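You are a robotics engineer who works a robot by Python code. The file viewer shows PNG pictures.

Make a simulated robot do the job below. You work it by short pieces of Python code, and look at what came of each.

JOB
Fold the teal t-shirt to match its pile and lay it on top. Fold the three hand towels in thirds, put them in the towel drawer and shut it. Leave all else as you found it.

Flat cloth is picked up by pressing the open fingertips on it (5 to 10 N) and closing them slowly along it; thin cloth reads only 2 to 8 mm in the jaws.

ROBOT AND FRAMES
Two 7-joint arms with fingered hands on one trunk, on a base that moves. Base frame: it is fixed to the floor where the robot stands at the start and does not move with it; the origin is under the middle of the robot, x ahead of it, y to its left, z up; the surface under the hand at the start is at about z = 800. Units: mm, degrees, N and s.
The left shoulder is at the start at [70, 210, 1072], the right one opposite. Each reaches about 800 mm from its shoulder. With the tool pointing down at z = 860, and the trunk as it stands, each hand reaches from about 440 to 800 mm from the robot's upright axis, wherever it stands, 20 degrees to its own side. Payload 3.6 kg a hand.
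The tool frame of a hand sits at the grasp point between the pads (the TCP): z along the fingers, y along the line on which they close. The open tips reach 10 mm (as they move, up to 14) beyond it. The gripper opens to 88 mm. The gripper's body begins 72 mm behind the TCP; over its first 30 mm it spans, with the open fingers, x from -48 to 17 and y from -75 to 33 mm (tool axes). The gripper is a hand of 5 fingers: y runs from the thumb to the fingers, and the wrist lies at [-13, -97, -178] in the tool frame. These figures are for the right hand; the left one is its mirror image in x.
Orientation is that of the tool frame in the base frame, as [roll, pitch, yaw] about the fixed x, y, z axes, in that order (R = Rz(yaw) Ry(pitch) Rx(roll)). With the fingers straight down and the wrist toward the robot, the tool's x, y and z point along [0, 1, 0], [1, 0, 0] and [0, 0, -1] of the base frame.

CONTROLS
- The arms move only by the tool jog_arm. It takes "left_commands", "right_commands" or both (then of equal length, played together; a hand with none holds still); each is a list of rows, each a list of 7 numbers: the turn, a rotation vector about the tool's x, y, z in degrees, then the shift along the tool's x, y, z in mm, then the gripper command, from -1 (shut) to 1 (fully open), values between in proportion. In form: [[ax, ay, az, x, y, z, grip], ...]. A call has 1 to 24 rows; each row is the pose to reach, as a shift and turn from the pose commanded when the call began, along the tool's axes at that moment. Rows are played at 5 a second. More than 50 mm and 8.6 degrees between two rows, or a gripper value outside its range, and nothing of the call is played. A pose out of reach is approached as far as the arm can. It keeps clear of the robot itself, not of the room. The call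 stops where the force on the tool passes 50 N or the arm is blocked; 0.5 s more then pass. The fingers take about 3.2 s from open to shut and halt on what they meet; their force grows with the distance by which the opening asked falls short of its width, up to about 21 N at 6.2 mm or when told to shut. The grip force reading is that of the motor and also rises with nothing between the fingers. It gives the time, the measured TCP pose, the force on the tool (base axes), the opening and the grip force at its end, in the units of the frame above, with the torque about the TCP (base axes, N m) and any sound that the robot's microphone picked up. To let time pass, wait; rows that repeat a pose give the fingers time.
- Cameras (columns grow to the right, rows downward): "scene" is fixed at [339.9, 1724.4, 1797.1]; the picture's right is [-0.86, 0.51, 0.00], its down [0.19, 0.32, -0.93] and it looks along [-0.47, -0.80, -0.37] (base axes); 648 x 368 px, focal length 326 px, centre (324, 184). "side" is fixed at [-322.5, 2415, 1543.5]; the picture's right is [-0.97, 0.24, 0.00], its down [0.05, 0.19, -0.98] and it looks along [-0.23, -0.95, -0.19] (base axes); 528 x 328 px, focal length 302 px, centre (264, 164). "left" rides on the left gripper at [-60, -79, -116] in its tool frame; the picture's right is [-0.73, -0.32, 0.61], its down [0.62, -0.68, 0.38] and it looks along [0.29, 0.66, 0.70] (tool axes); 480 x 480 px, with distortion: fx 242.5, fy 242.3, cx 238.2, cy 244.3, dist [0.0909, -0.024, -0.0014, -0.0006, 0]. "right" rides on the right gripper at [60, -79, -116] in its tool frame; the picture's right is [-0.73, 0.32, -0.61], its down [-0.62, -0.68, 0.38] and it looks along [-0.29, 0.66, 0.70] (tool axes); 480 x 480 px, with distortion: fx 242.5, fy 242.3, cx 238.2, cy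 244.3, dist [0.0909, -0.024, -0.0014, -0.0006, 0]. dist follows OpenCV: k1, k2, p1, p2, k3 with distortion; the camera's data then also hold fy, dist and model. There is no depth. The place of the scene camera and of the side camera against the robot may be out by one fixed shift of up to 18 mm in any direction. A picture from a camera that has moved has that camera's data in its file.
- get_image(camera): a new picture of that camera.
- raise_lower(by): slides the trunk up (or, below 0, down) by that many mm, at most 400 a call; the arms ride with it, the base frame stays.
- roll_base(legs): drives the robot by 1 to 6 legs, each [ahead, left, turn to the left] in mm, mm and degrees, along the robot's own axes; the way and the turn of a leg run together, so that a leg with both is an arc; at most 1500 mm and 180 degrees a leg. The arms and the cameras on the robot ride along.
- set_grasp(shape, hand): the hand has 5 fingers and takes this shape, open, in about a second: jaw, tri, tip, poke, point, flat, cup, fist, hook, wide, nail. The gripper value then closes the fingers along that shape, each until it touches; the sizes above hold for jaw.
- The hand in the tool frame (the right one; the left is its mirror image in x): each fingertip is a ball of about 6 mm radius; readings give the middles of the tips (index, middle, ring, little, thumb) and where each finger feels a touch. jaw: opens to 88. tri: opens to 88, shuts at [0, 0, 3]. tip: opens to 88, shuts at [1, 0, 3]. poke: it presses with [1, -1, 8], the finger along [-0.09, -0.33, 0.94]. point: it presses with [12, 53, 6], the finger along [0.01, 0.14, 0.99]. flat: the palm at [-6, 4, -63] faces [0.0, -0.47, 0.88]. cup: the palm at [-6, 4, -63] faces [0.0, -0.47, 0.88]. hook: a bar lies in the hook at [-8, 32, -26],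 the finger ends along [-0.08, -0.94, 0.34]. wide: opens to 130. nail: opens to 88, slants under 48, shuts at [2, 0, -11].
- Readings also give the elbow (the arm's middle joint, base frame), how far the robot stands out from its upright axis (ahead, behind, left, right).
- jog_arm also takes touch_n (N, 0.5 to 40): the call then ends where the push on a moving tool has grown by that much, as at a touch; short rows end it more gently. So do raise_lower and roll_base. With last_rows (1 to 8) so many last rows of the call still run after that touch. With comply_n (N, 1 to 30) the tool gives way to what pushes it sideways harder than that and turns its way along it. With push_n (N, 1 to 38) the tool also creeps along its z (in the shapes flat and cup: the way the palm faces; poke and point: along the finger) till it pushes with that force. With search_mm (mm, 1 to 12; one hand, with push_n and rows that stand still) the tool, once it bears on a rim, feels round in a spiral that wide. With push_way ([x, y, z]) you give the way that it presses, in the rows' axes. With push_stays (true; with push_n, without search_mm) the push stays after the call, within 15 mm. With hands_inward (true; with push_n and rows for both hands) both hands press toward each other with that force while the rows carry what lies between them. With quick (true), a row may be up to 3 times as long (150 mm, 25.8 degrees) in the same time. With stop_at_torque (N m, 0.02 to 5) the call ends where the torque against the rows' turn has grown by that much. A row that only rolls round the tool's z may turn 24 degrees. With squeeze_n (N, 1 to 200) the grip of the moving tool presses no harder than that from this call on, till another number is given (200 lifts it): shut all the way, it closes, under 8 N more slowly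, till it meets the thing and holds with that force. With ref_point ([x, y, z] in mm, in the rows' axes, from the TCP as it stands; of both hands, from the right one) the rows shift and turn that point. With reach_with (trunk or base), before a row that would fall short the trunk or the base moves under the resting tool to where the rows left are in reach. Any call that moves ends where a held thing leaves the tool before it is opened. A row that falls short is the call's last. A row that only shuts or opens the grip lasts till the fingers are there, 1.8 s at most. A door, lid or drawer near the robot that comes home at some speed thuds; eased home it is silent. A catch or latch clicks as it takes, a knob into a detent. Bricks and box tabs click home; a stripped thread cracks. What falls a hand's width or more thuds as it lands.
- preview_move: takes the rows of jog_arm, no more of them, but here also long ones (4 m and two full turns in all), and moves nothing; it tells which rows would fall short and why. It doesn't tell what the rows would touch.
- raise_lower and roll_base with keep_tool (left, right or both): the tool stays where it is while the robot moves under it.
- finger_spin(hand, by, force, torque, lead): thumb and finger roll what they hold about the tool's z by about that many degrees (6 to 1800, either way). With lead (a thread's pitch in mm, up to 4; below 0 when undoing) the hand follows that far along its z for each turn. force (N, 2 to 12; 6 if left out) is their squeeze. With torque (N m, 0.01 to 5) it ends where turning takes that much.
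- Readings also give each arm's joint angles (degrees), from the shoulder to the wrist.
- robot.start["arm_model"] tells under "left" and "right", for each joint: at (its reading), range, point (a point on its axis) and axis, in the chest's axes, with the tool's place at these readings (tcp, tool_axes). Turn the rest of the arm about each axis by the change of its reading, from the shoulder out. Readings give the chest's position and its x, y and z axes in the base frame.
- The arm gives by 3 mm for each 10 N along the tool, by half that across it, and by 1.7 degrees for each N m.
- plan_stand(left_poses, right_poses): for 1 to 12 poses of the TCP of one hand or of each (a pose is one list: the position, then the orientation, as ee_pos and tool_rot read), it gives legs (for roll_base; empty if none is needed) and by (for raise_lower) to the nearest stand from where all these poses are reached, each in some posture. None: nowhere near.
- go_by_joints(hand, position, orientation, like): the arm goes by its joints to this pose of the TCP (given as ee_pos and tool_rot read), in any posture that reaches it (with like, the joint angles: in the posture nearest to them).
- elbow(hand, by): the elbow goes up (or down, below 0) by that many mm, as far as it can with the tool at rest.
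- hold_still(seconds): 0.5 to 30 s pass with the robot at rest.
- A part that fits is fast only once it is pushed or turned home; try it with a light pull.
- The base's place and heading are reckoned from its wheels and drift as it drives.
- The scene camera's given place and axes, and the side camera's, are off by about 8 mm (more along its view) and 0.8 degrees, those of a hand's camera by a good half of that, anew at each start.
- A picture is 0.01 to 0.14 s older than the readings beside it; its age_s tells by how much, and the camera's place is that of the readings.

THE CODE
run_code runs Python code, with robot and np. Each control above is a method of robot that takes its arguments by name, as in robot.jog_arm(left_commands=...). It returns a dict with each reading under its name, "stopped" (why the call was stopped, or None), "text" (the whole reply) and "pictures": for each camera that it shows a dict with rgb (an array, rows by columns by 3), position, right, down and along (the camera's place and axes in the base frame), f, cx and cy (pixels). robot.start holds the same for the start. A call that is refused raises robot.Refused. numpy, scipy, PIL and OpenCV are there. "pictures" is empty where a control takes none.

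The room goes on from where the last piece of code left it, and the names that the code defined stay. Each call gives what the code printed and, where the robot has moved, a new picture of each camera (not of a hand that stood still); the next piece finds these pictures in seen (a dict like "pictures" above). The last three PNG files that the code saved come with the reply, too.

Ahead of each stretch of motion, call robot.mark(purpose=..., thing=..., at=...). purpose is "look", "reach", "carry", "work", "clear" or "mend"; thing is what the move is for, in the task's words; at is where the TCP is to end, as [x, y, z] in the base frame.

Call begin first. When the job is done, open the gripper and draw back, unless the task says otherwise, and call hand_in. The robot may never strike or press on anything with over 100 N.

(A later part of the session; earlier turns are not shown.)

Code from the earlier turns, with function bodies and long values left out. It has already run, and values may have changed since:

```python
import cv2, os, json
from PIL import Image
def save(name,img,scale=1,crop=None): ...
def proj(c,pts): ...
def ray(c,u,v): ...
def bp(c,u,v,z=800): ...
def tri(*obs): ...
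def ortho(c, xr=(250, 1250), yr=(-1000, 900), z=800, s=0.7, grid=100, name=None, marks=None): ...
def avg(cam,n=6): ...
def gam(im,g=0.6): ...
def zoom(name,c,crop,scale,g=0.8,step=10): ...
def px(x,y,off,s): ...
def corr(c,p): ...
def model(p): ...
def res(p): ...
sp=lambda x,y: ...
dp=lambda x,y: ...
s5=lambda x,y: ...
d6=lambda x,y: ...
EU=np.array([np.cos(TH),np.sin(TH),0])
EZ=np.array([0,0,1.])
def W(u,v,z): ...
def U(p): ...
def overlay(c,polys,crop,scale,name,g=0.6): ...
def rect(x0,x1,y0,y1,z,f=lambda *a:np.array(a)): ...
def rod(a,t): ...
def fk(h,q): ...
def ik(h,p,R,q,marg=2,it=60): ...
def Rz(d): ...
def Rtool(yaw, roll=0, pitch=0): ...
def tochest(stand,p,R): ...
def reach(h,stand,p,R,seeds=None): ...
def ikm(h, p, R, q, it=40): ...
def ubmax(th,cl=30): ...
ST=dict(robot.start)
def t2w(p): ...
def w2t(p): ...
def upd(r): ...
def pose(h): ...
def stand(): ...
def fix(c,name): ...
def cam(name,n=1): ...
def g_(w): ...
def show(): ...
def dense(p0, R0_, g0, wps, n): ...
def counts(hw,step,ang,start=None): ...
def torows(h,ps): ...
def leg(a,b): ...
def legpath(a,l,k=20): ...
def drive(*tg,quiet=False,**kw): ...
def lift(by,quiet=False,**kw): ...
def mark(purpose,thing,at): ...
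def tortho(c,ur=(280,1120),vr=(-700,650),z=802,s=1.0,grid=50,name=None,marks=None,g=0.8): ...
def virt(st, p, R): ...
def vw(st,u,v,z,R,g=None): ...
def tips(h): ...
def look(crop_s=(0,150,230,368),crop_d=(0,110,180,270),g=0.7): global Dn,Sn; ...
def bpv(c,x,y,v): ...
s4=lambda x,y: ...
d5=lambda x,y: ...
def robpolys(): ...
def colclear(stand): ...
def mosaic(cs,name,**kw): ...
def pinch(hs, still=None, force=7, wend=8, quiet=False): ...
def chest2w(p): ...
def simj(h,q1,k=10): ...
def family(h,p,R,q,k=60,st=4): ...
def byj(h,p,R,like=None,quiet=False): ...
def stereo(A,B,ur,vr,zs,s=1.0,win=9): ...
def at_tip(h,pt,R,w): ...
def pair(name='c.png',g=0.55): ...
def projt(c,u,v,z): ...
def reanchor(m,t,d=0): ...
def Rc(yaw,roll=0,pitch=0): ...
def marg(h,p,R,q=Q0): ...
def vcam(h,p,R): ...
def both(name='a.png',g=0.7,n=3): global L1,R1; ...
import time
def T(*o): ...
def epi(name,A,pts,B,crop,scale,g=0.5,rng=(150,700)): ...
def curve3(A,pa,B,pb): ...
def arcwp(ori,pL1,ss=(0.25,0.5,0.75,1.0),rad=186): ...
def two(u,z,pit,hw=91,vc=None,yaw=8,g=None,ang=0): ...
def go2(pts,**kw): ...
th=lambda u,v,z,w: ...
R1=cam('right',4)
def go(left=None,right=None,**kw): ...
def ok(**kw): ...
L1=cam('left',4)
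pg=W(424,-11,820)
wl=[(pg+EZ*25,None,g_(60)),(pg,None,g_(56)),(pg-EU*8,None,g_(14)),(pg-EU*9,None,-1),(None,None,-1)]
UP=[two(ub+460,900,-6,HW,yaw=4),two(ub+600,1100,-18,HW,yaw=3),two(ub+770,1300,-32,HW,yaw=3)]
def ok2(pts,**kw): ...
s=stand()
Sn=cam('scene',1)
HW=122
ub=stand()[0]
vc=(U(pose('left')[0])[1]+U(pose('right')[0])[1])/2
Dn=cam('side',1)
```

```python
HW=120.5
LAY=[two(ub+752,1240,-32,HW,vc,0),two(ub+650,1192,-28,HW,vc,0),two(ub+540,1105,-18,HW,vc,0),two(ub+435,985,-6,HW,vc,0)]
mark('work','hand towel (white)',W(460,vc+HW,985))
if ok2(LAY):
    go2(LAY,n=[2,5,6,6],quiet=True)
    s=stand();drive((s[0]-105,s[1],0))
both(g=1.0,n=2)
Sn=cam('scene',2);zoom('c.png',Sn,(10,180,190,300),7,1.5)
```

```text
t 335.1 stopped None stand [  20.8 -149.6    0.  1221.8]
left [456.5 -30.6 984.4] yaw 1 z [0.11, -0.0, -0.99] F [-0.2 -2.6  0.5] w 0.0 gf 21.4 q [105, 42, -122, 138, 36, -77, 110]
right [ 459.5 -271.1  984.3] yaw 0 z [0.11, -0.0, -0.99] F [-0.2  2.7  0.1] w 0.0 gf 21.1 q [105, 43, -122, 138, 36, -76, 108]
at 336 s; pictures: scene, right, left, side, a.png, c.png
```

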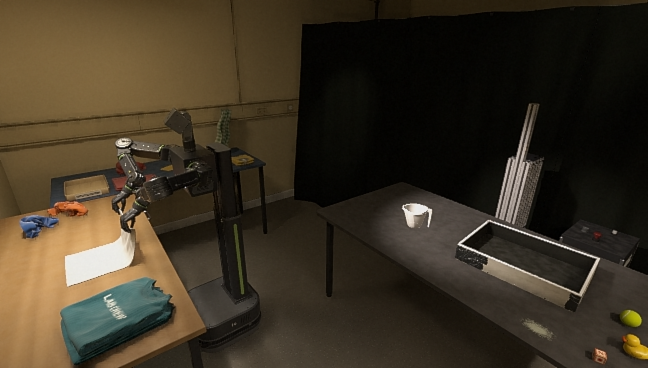

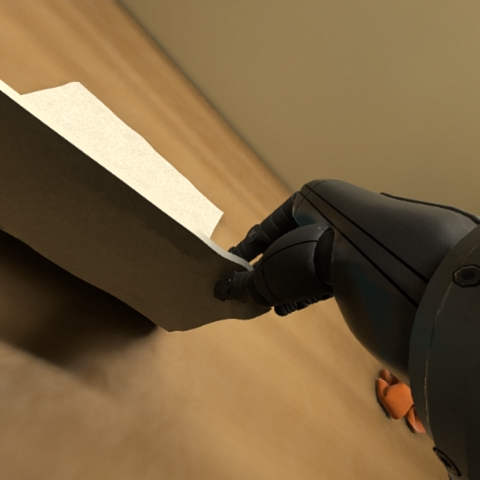

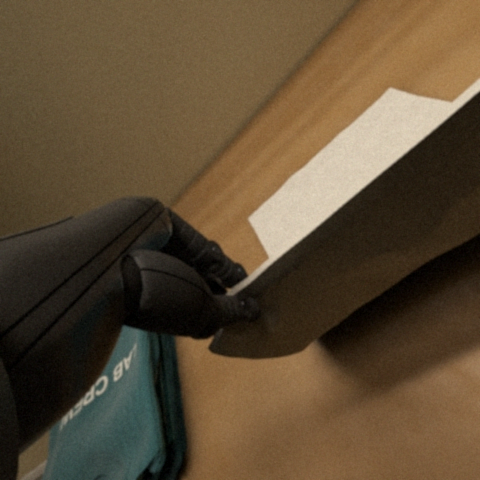

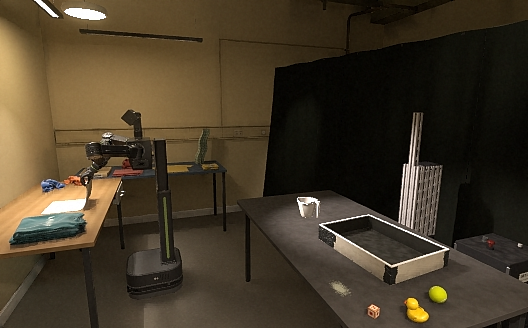

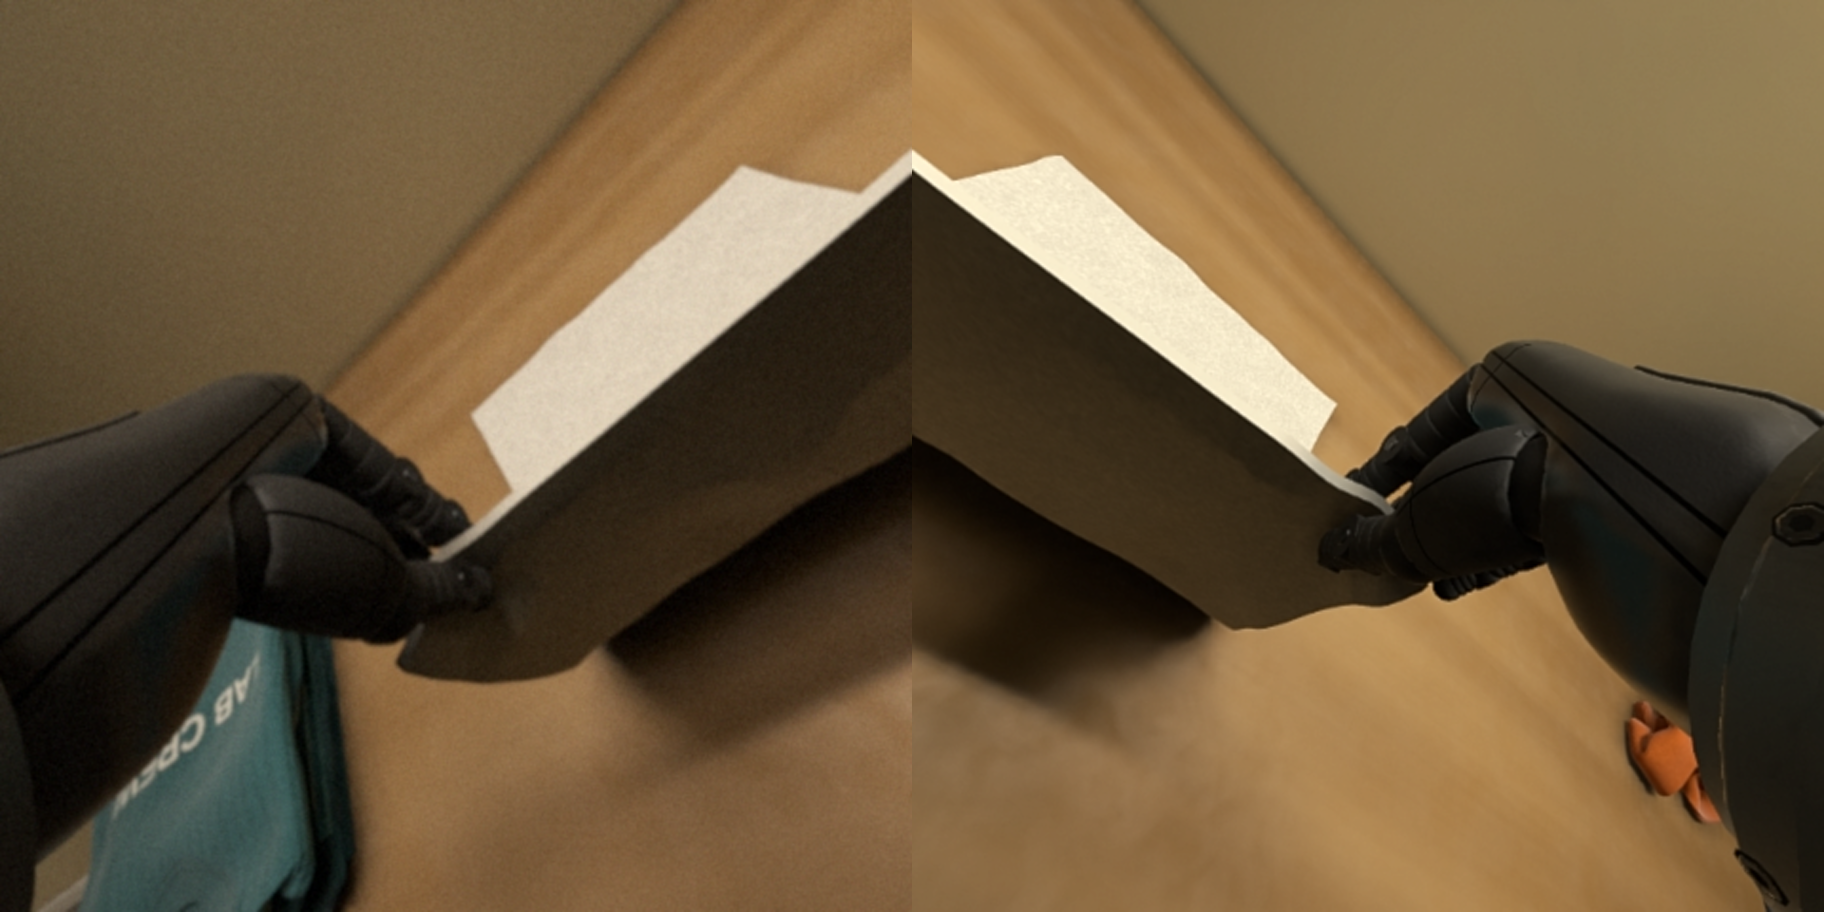

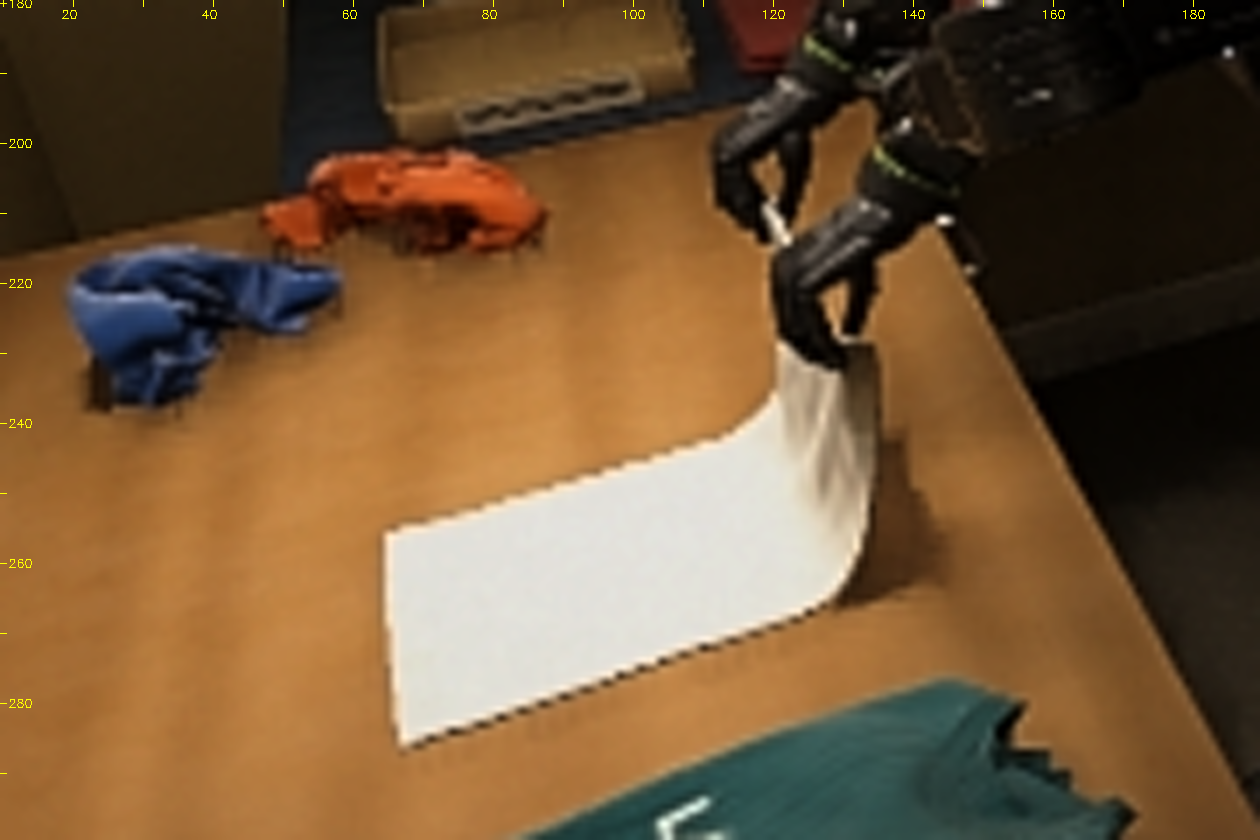

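```python
for c,pts in((L1,[(248.5,217.5),(391,87)]),(R1,[(78,81.5),(223,212.5)]),(Sn,[(67,286),(64.7,255.5)])):print([U(bp(c,*a,804)).round() for a in pts])
mosaic([L1,R1,Sn],'a.png',ur=(380,860),vr=(-330,30),z=804,s=1.7,g=1.6,grid=50)
```

```text
[array([744.,   1., 804.]), array([ 748., -298.,  804.])]
[array([747.,   0., 804.]), array([ 750., -296.,  804.])]
[array([739.,   5., 804.]), array([ 743., -300.,  804.])]
at 336 s; pictures: a.png
```

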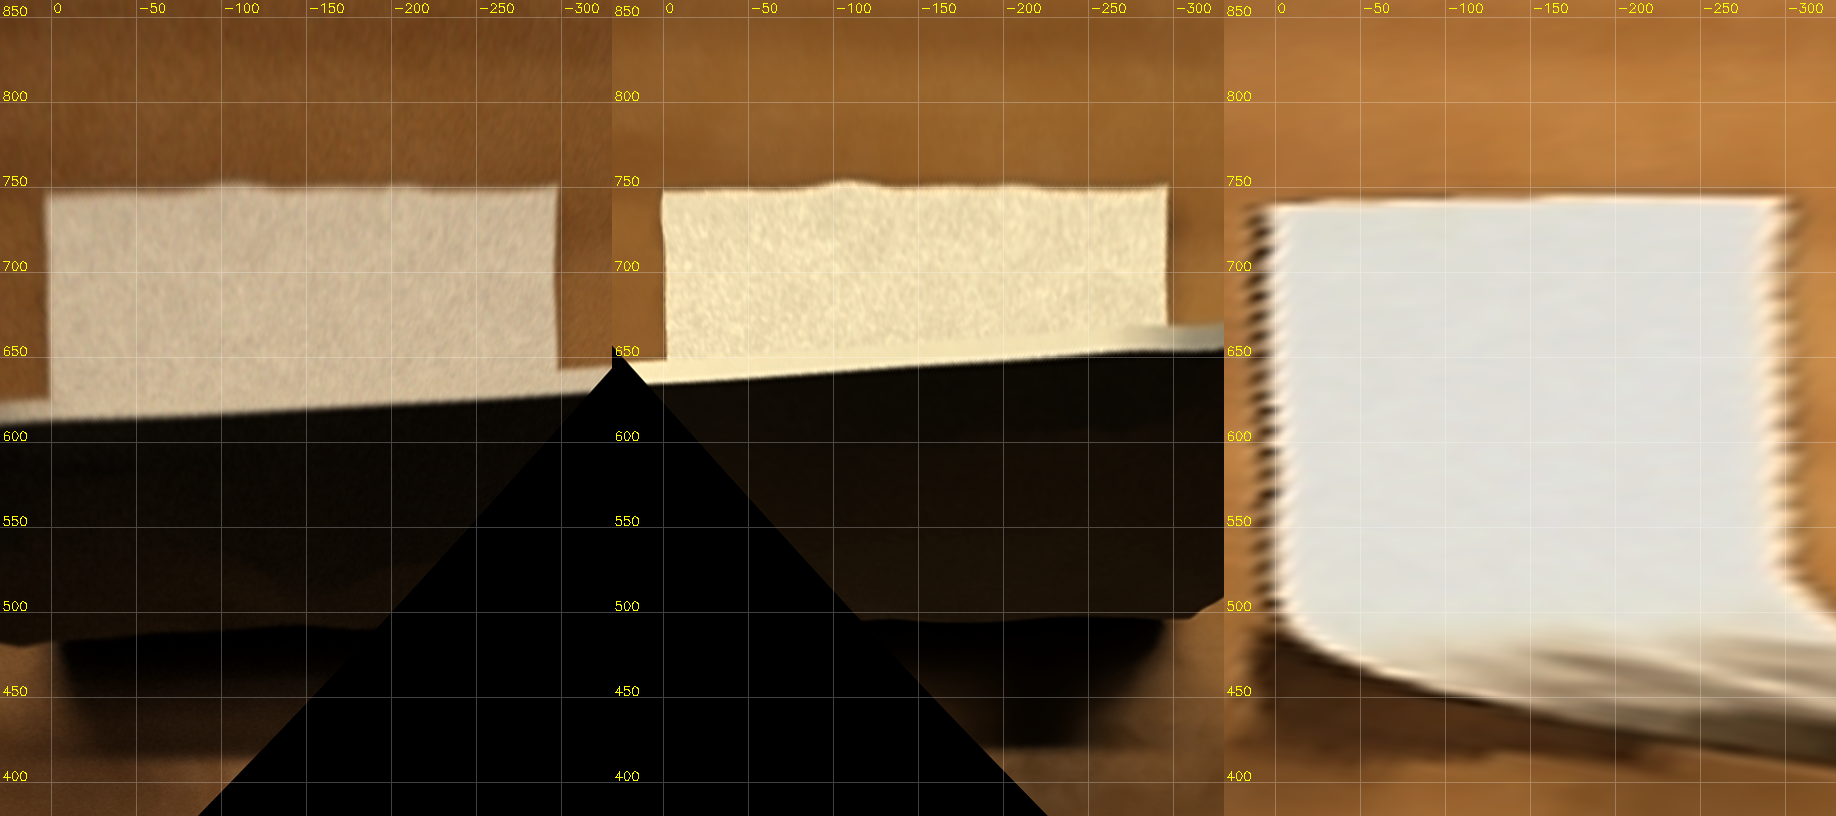

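```python
def intool(c,h,a,y=0):
    p,R=pose(h);o=R.T@(c['position']-p);d=R.T@ray(c,*a);return (o+d*(y-o[1])/d[1]).round()
print([intool(L1,'left',a) for a in[(245,281),(270,261),(330,209),(400,148),(209,349)]])
print([intool(R1,'right',a) for a in[(235,254),(200,234),(130,184),(60,132),(270,307)]])
```

```text
[array([-10.,   0.,  -7.]), array([-29.,   0.,  -7.]), array([-70.,   0.,  -9.]), array([-107.,    0.,  -12.]), array([60.,  0., 32.])]
[array([ 16.,   0., -23.]), array([ 36.,   0., -18.]), array([ 76.,   0., -13.]), array([109.,   0., -11.]), array([-30.,   0.,  -6.])]
at 336 s; pictures: none, as the robot has not moved
```

```python
vc=-150;HW=119.5
F1=[two(452,930,-2,HW,vc,0),two(470,908,4,HW,vc,0),two(510,886,12,HW,vc,0),two(538,856,20,HW,vc,0),two(552,828,26,HW,vc,0)]
mark('work','hand towel (white)',F1[-1][0][0])
if ok2(F1):go2(F1,n=[3,2,2,2,3])
L1=cam('left',3);R1=cam('right',3);Sn=cam('scene',3)
mosaic([L1,R1,Sn],'a.png',ur=(380,800),vr=(-330,30),z=812,s=1.7,g=1.6,grid=50)
zoom('c.png',Sn,(50,220,160,300),10,2.0)
```

```text
t 338.7 stopped None stand [  20.8 -149.6    0.  1225.7]
left [551.8 -30.5 828.8] yaw 0 z [-0.44, 0.0, -0.9] F [-1.  -2.5  0.7] w 0.0 gf 20.5 q [88, 24, -124, 81, 81, -50, 64]
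right [ 551.2 -269.6  828.4] yaw -0 z [-0.44, 0.0, -0.9] F [-0.2  1.   1.4] w 0.0 gf 21.3 q [87, 25, -123, 82, 80, -50, 64]
at 339 s; pictures: scene, right, left, side, a.png, c.png
```

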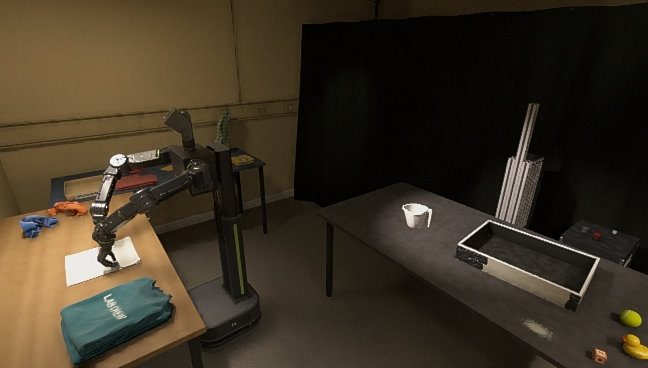

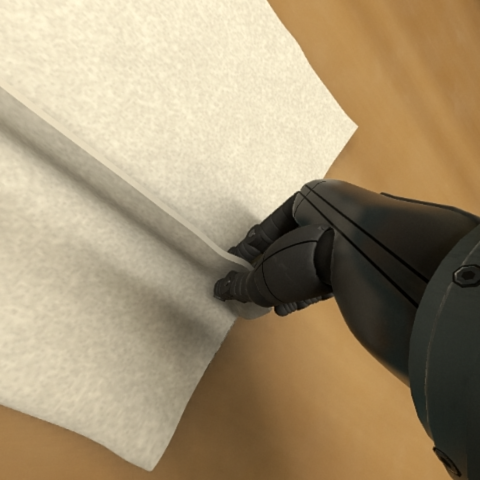

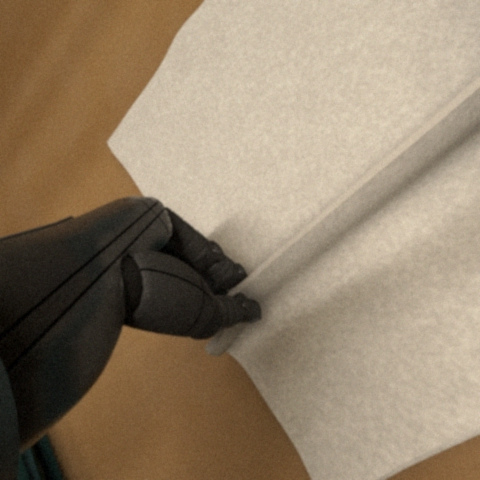

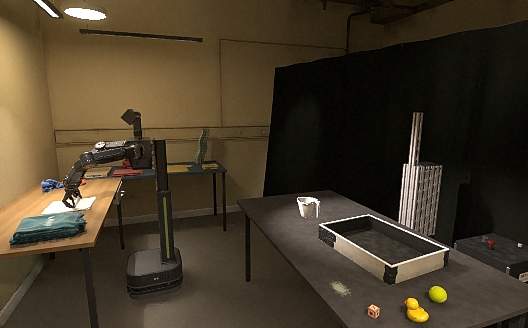

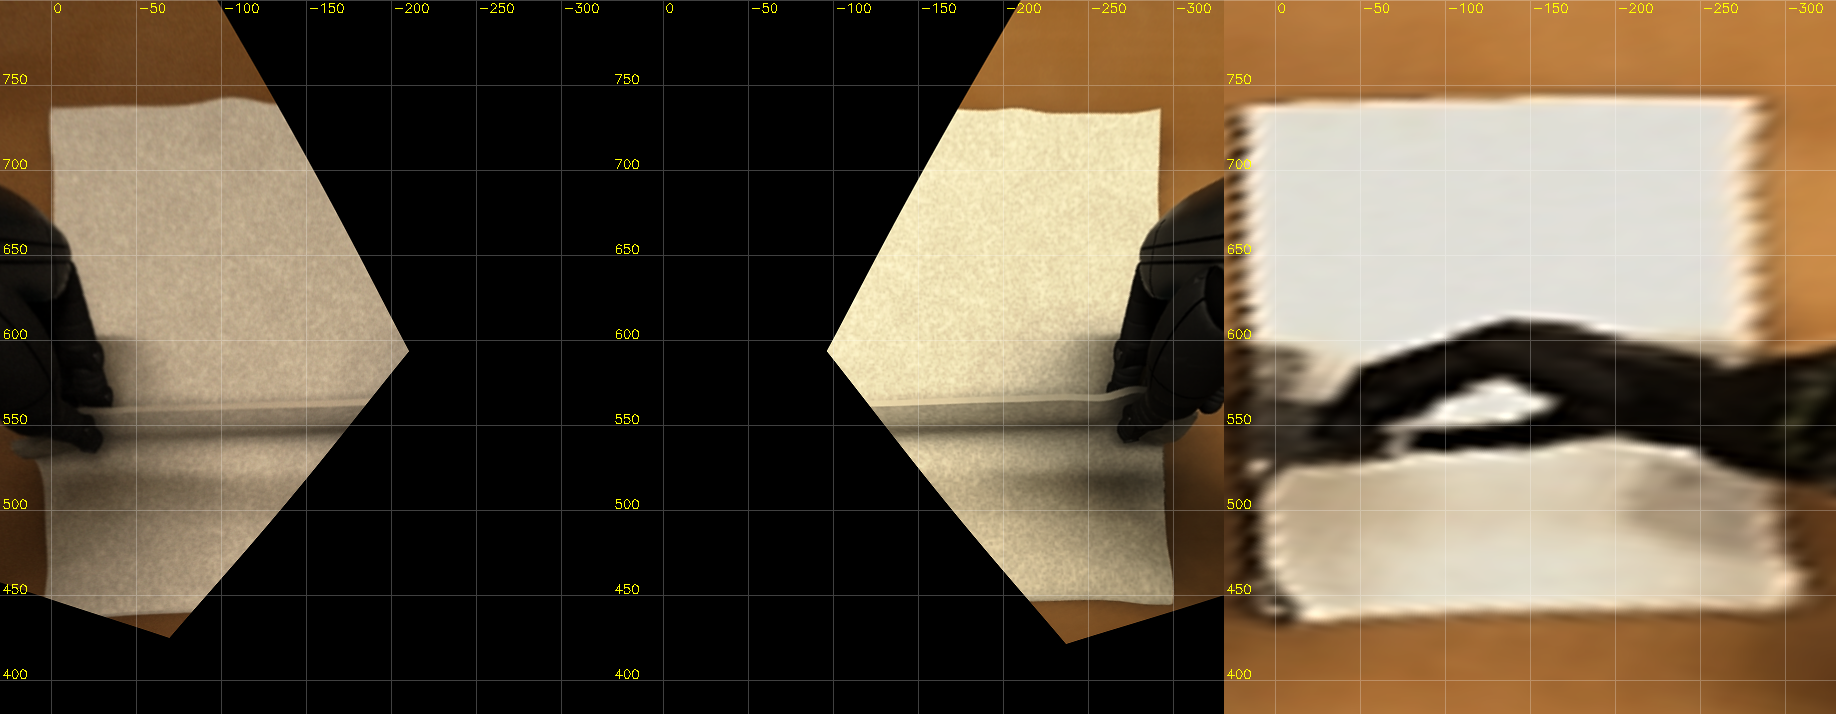

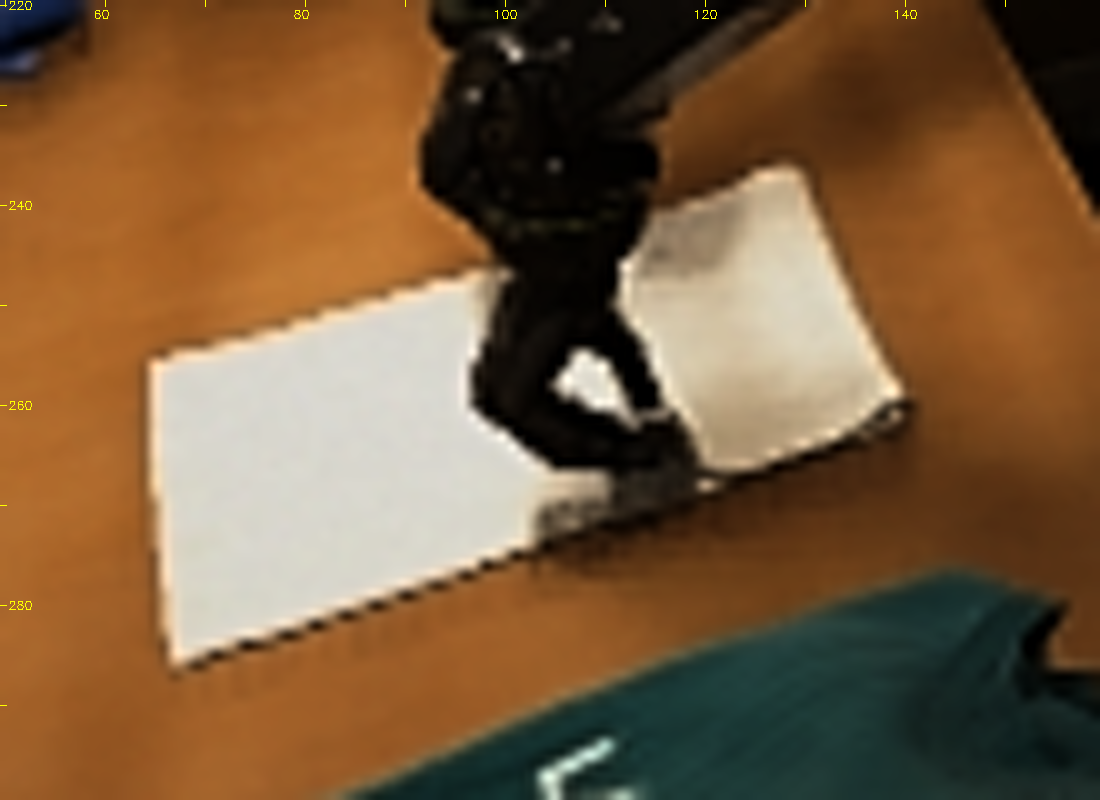

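```python
HW=122;vc=-148.5
REL=[two(555,831,26,119.5,-150,0,g_(26)),two(578,852,20,120,-150,0,g_(40)),two(640,872,10,HW,vc,0,g_(48)),two(715,848,1,HW,vc,0,g_(48))]
mark('reach','hand towel (white)',W(723,vc+HW,818))
if ok2(REL+[two(725,812,1,HW,vc,0)]):go2(REL,n=[5,3,3,3])
L1=cam('left',3);R1=cam('right',3);Sn=cam('scene',3)
mosaic([L1,R1,Sn],'a.png',ur=(380,800),vr=(-330,30),z=804,s=1.7,g=1.6,grid=50)
zoom('c.png',Sn,(50,220,160,300),10,2.0)
mosaic([L1,R1],'b.png',ur=(660,800),vr=(-310,20),z=804,s=2.8,g=1.6,grid=20)
```

```text
t 342.1 stopped None stand [  20.8 -149.6    0.  1223.1]
left [714.9 -26.7 847.6] yaw -0 z [-0.02, -0.0, -1.0] F [-0.5 -0.1 -0.1] w 46.8 gf 0.1 q [82, 14, -120, 51, 70, -35, 60]
right [ 715.6 -270.3  848.3] yaw 0 z [-0.02, 0.0, -1.0] F [-0.4 -0.8  1. ] w 46.8 gf 0.1 q [82, 14, -120, 52, 69, -35, 60]
at 342 s; pictures: scene, right, left, side, a.png, c.png, b.png
```

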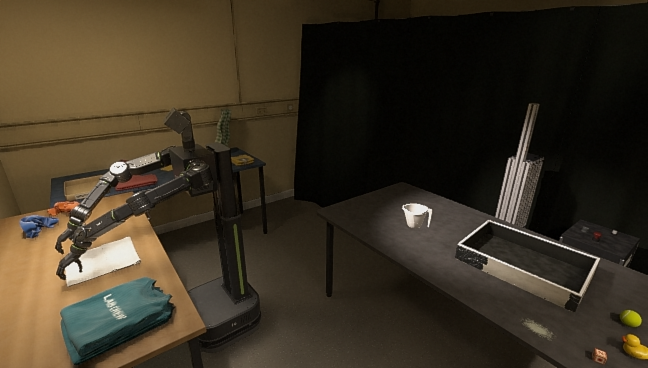

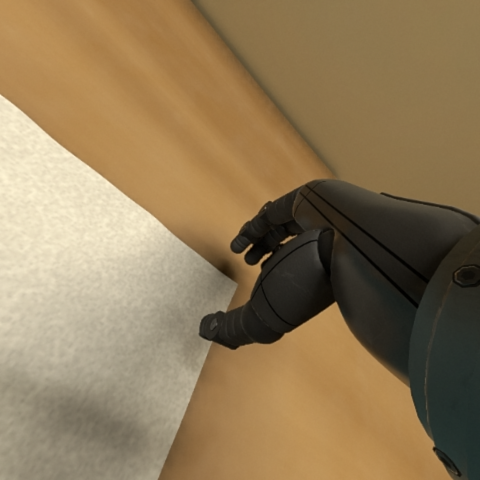

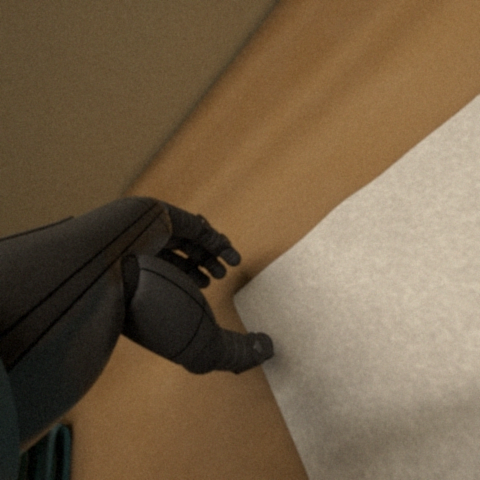

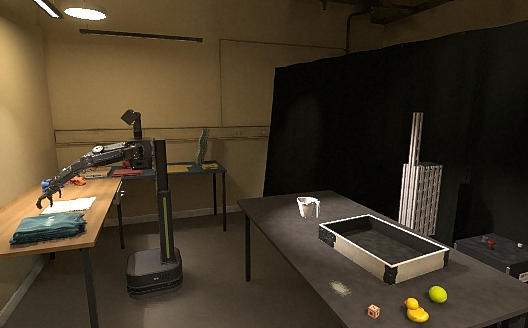

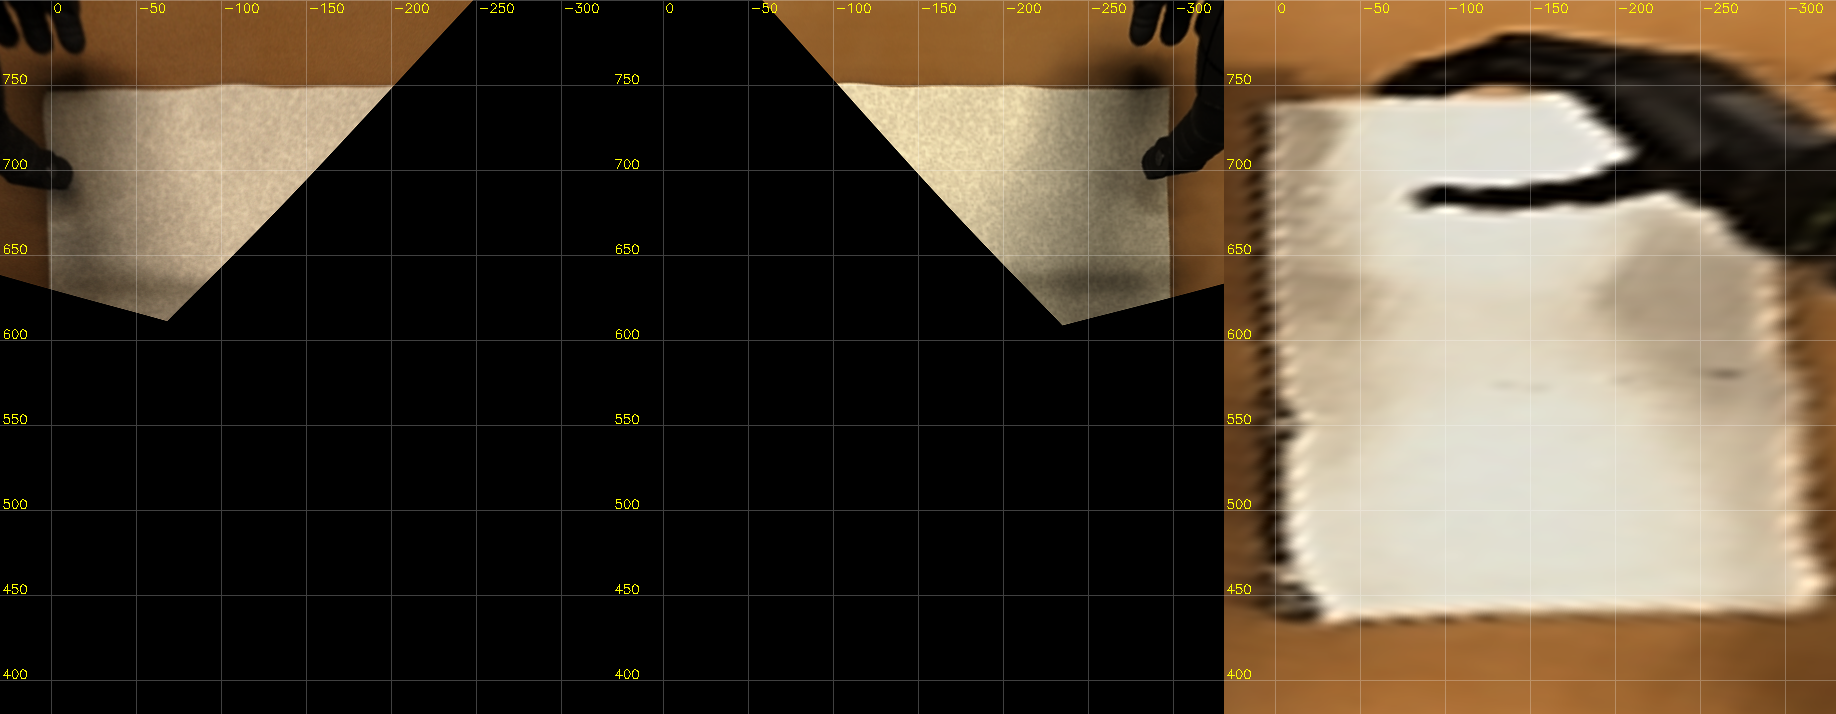

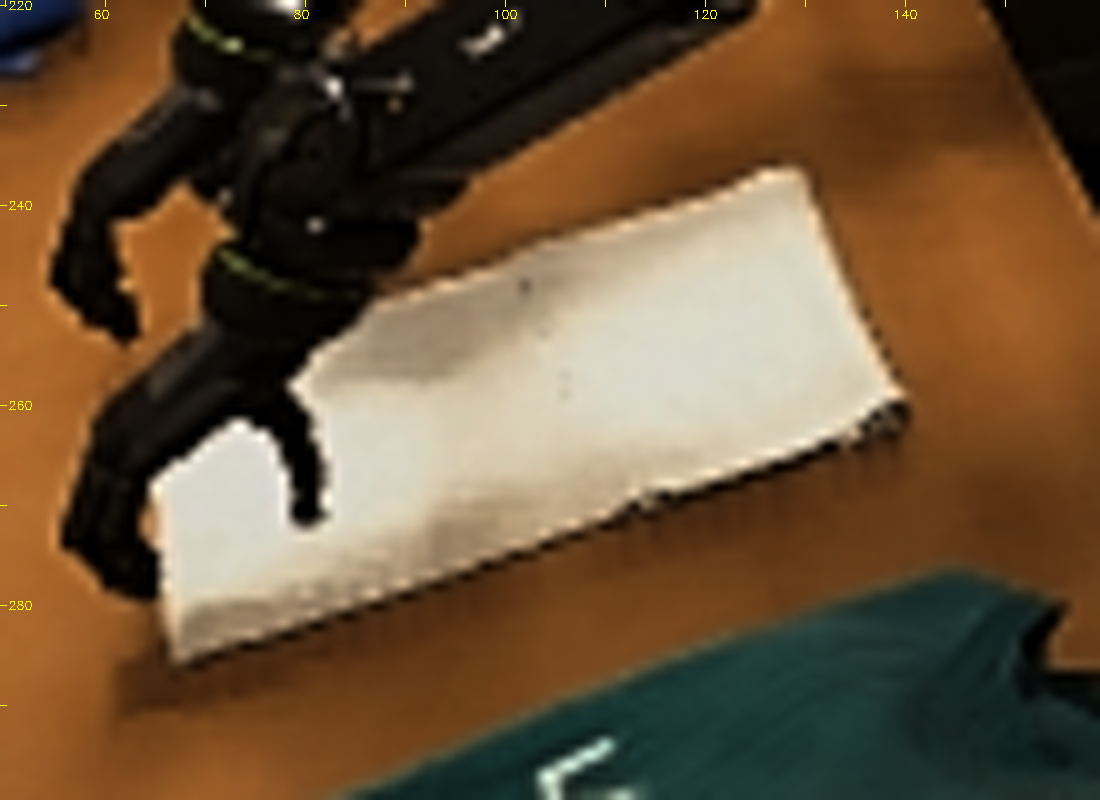

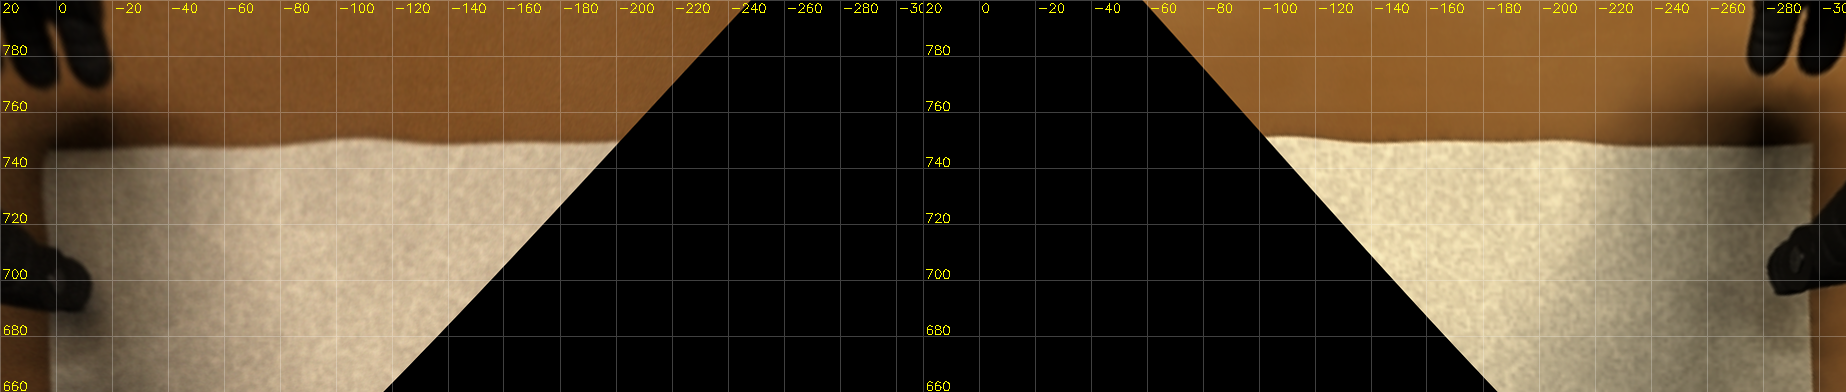

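```python
HW=122;vc=-147
go2([two(727,819,1.5,HW,vc,0)],n=[2],quiet=True)
print(tips('left')[:,2].round(1),[U(t).round().tolist() for t in tips('left')[[1,4]]])
pinch(['left','right'],still={'left':-1,'right':-1},force=9)
print(ST['left_fingertips'],ST['right_fingertips'])
both(g=1.0)
```

```text
[814.3 814.6 818.1 828.5 817.3] [[758.0, -15.0, 815.0], [698.0, -25.0, 817.0]]
pressed {'left': ([728.1, -24.7, 810.9], 4.2), 'right': ([726.4, -269.3, 811.3], 4.2)}
t 348.1 stopped None stand [  20.8 -149.7    0.  1223.1]
left [707.9 -26.5 809.6] yaw -0 z [-0.02, -0.0, -1.0] F [ 2.4 -2.5  8.7] w 9.6 gf 20.8 q [77, 12, -120, 46, 67, -32, 60]
right [ 706.8 -270.   810.5] yaw -0 z [-0.01, 0.0, -1.0] F [ 2.4 -0.2 10.3] w 10.0 gf 21.1 q [77, 12, -119, 47, 65, -33, 62]
[[-4.7, 11.1, 2.2], [8.8, 11.2, 3.3], [22.7, 5.7, 0.4], [35.9, 7.4, -10.2], [-0.6, -1.5, -1.4]] [[6.3, 12.5, 3.4], [-8.2, 11.2, 2.9], [-23.8, 5.7, -0.3], [-36.3, 8.2, -9.9], [4.2, -0.6, -0.9]]
at 349 s; pictures: scene, right, left, side, a.png
```

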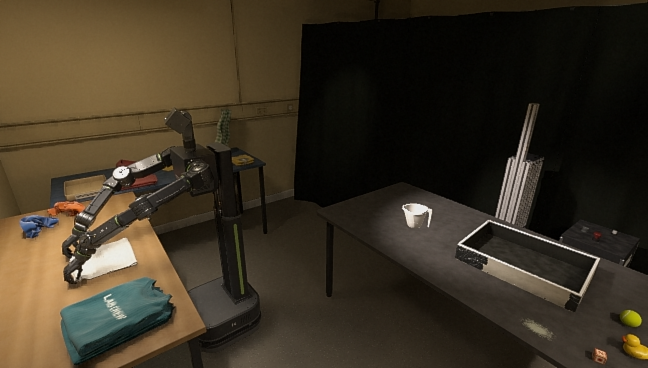

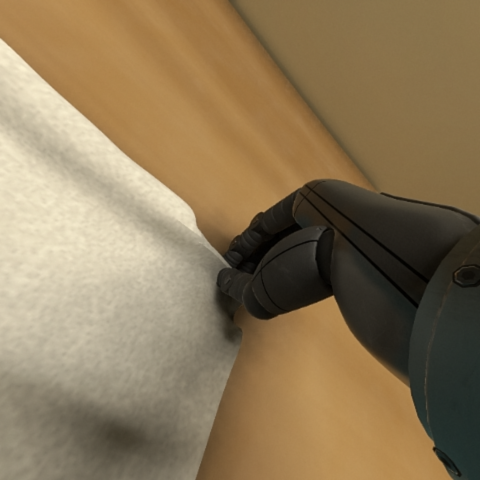

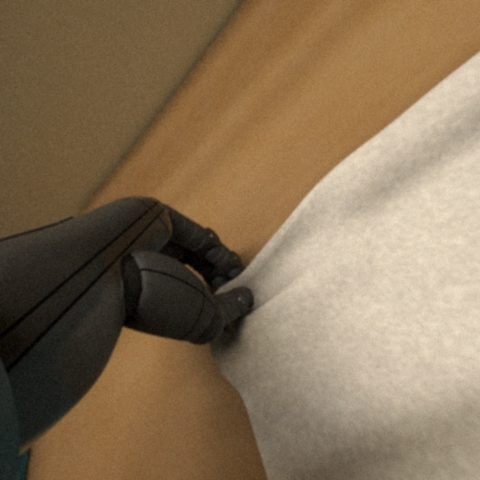

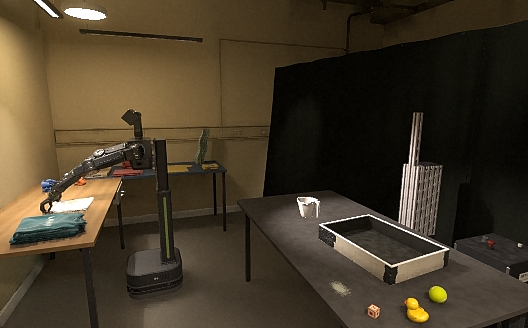

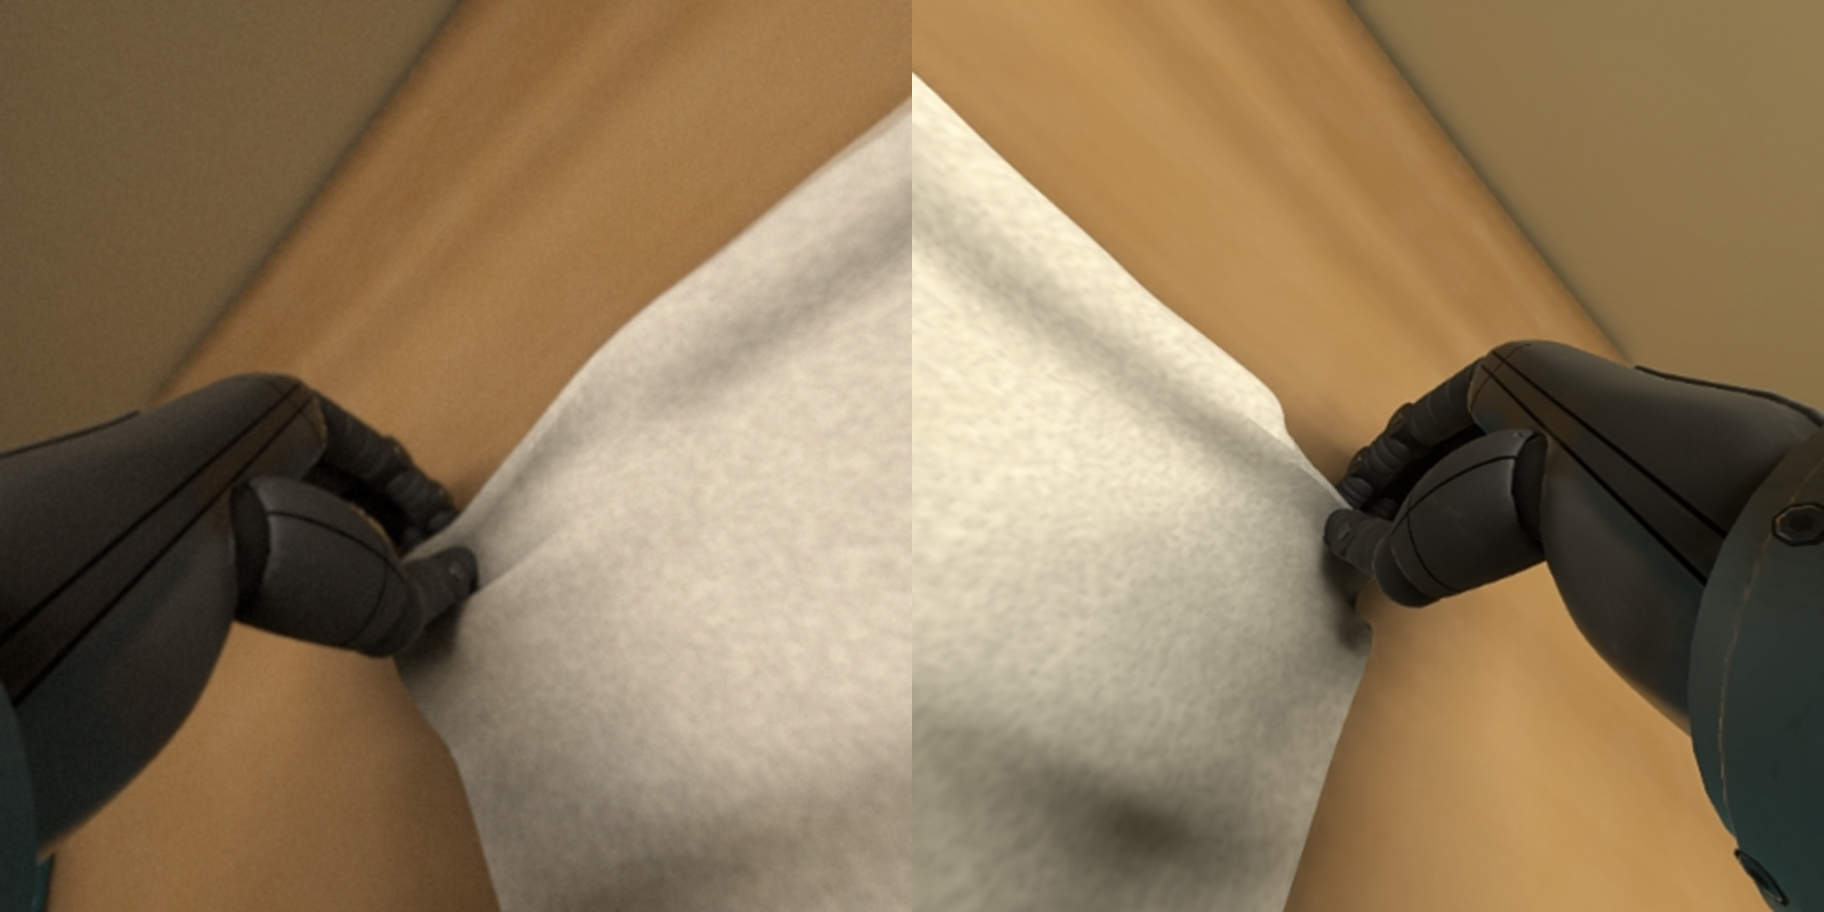

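```python
HW=121.5;vc=-148
F2=[two(705,830,1,HW,vc,0),two(684,868,-2,HW,vc,0),two(640,902,-6,HW,vc,0)]
mark('work','hand towel (white)',W(490,vc+HW,835))
go2(F2,n=[2,2,2])
both(g=0.9,n=2);Sn=cam('scene',3);zoom('c.png',Sn,(50,220,160,300),10,2.0)
mosaic([Sn],'b.png',ur=(380,800),vr=(-330,30),z=812,s=1.7,g=1.6,grid=50)
```

```text
t 351.8 stopped None stand [  20.8 -149.6    0.  1221.5]
left [639.6 -25.5 898.2] yaw 0 z [0.1, 0.01, -1.0] F [ 0.3 -0.  -0.5] w 6.7 gf 21.3 q [91, 29, -121, 91, 39, -50, 92]
right [ 640.  -268.6  897.3] yaw 0 z [0.09, -0.01, -1.0] F [0.4 0.4 0.1] w 6.3 gf 21.6 q [91, 29, -120, 90, 40, -50, 91]
at 354 s; pictures: scene, right, left, side, a.png, c.png, b.png
```

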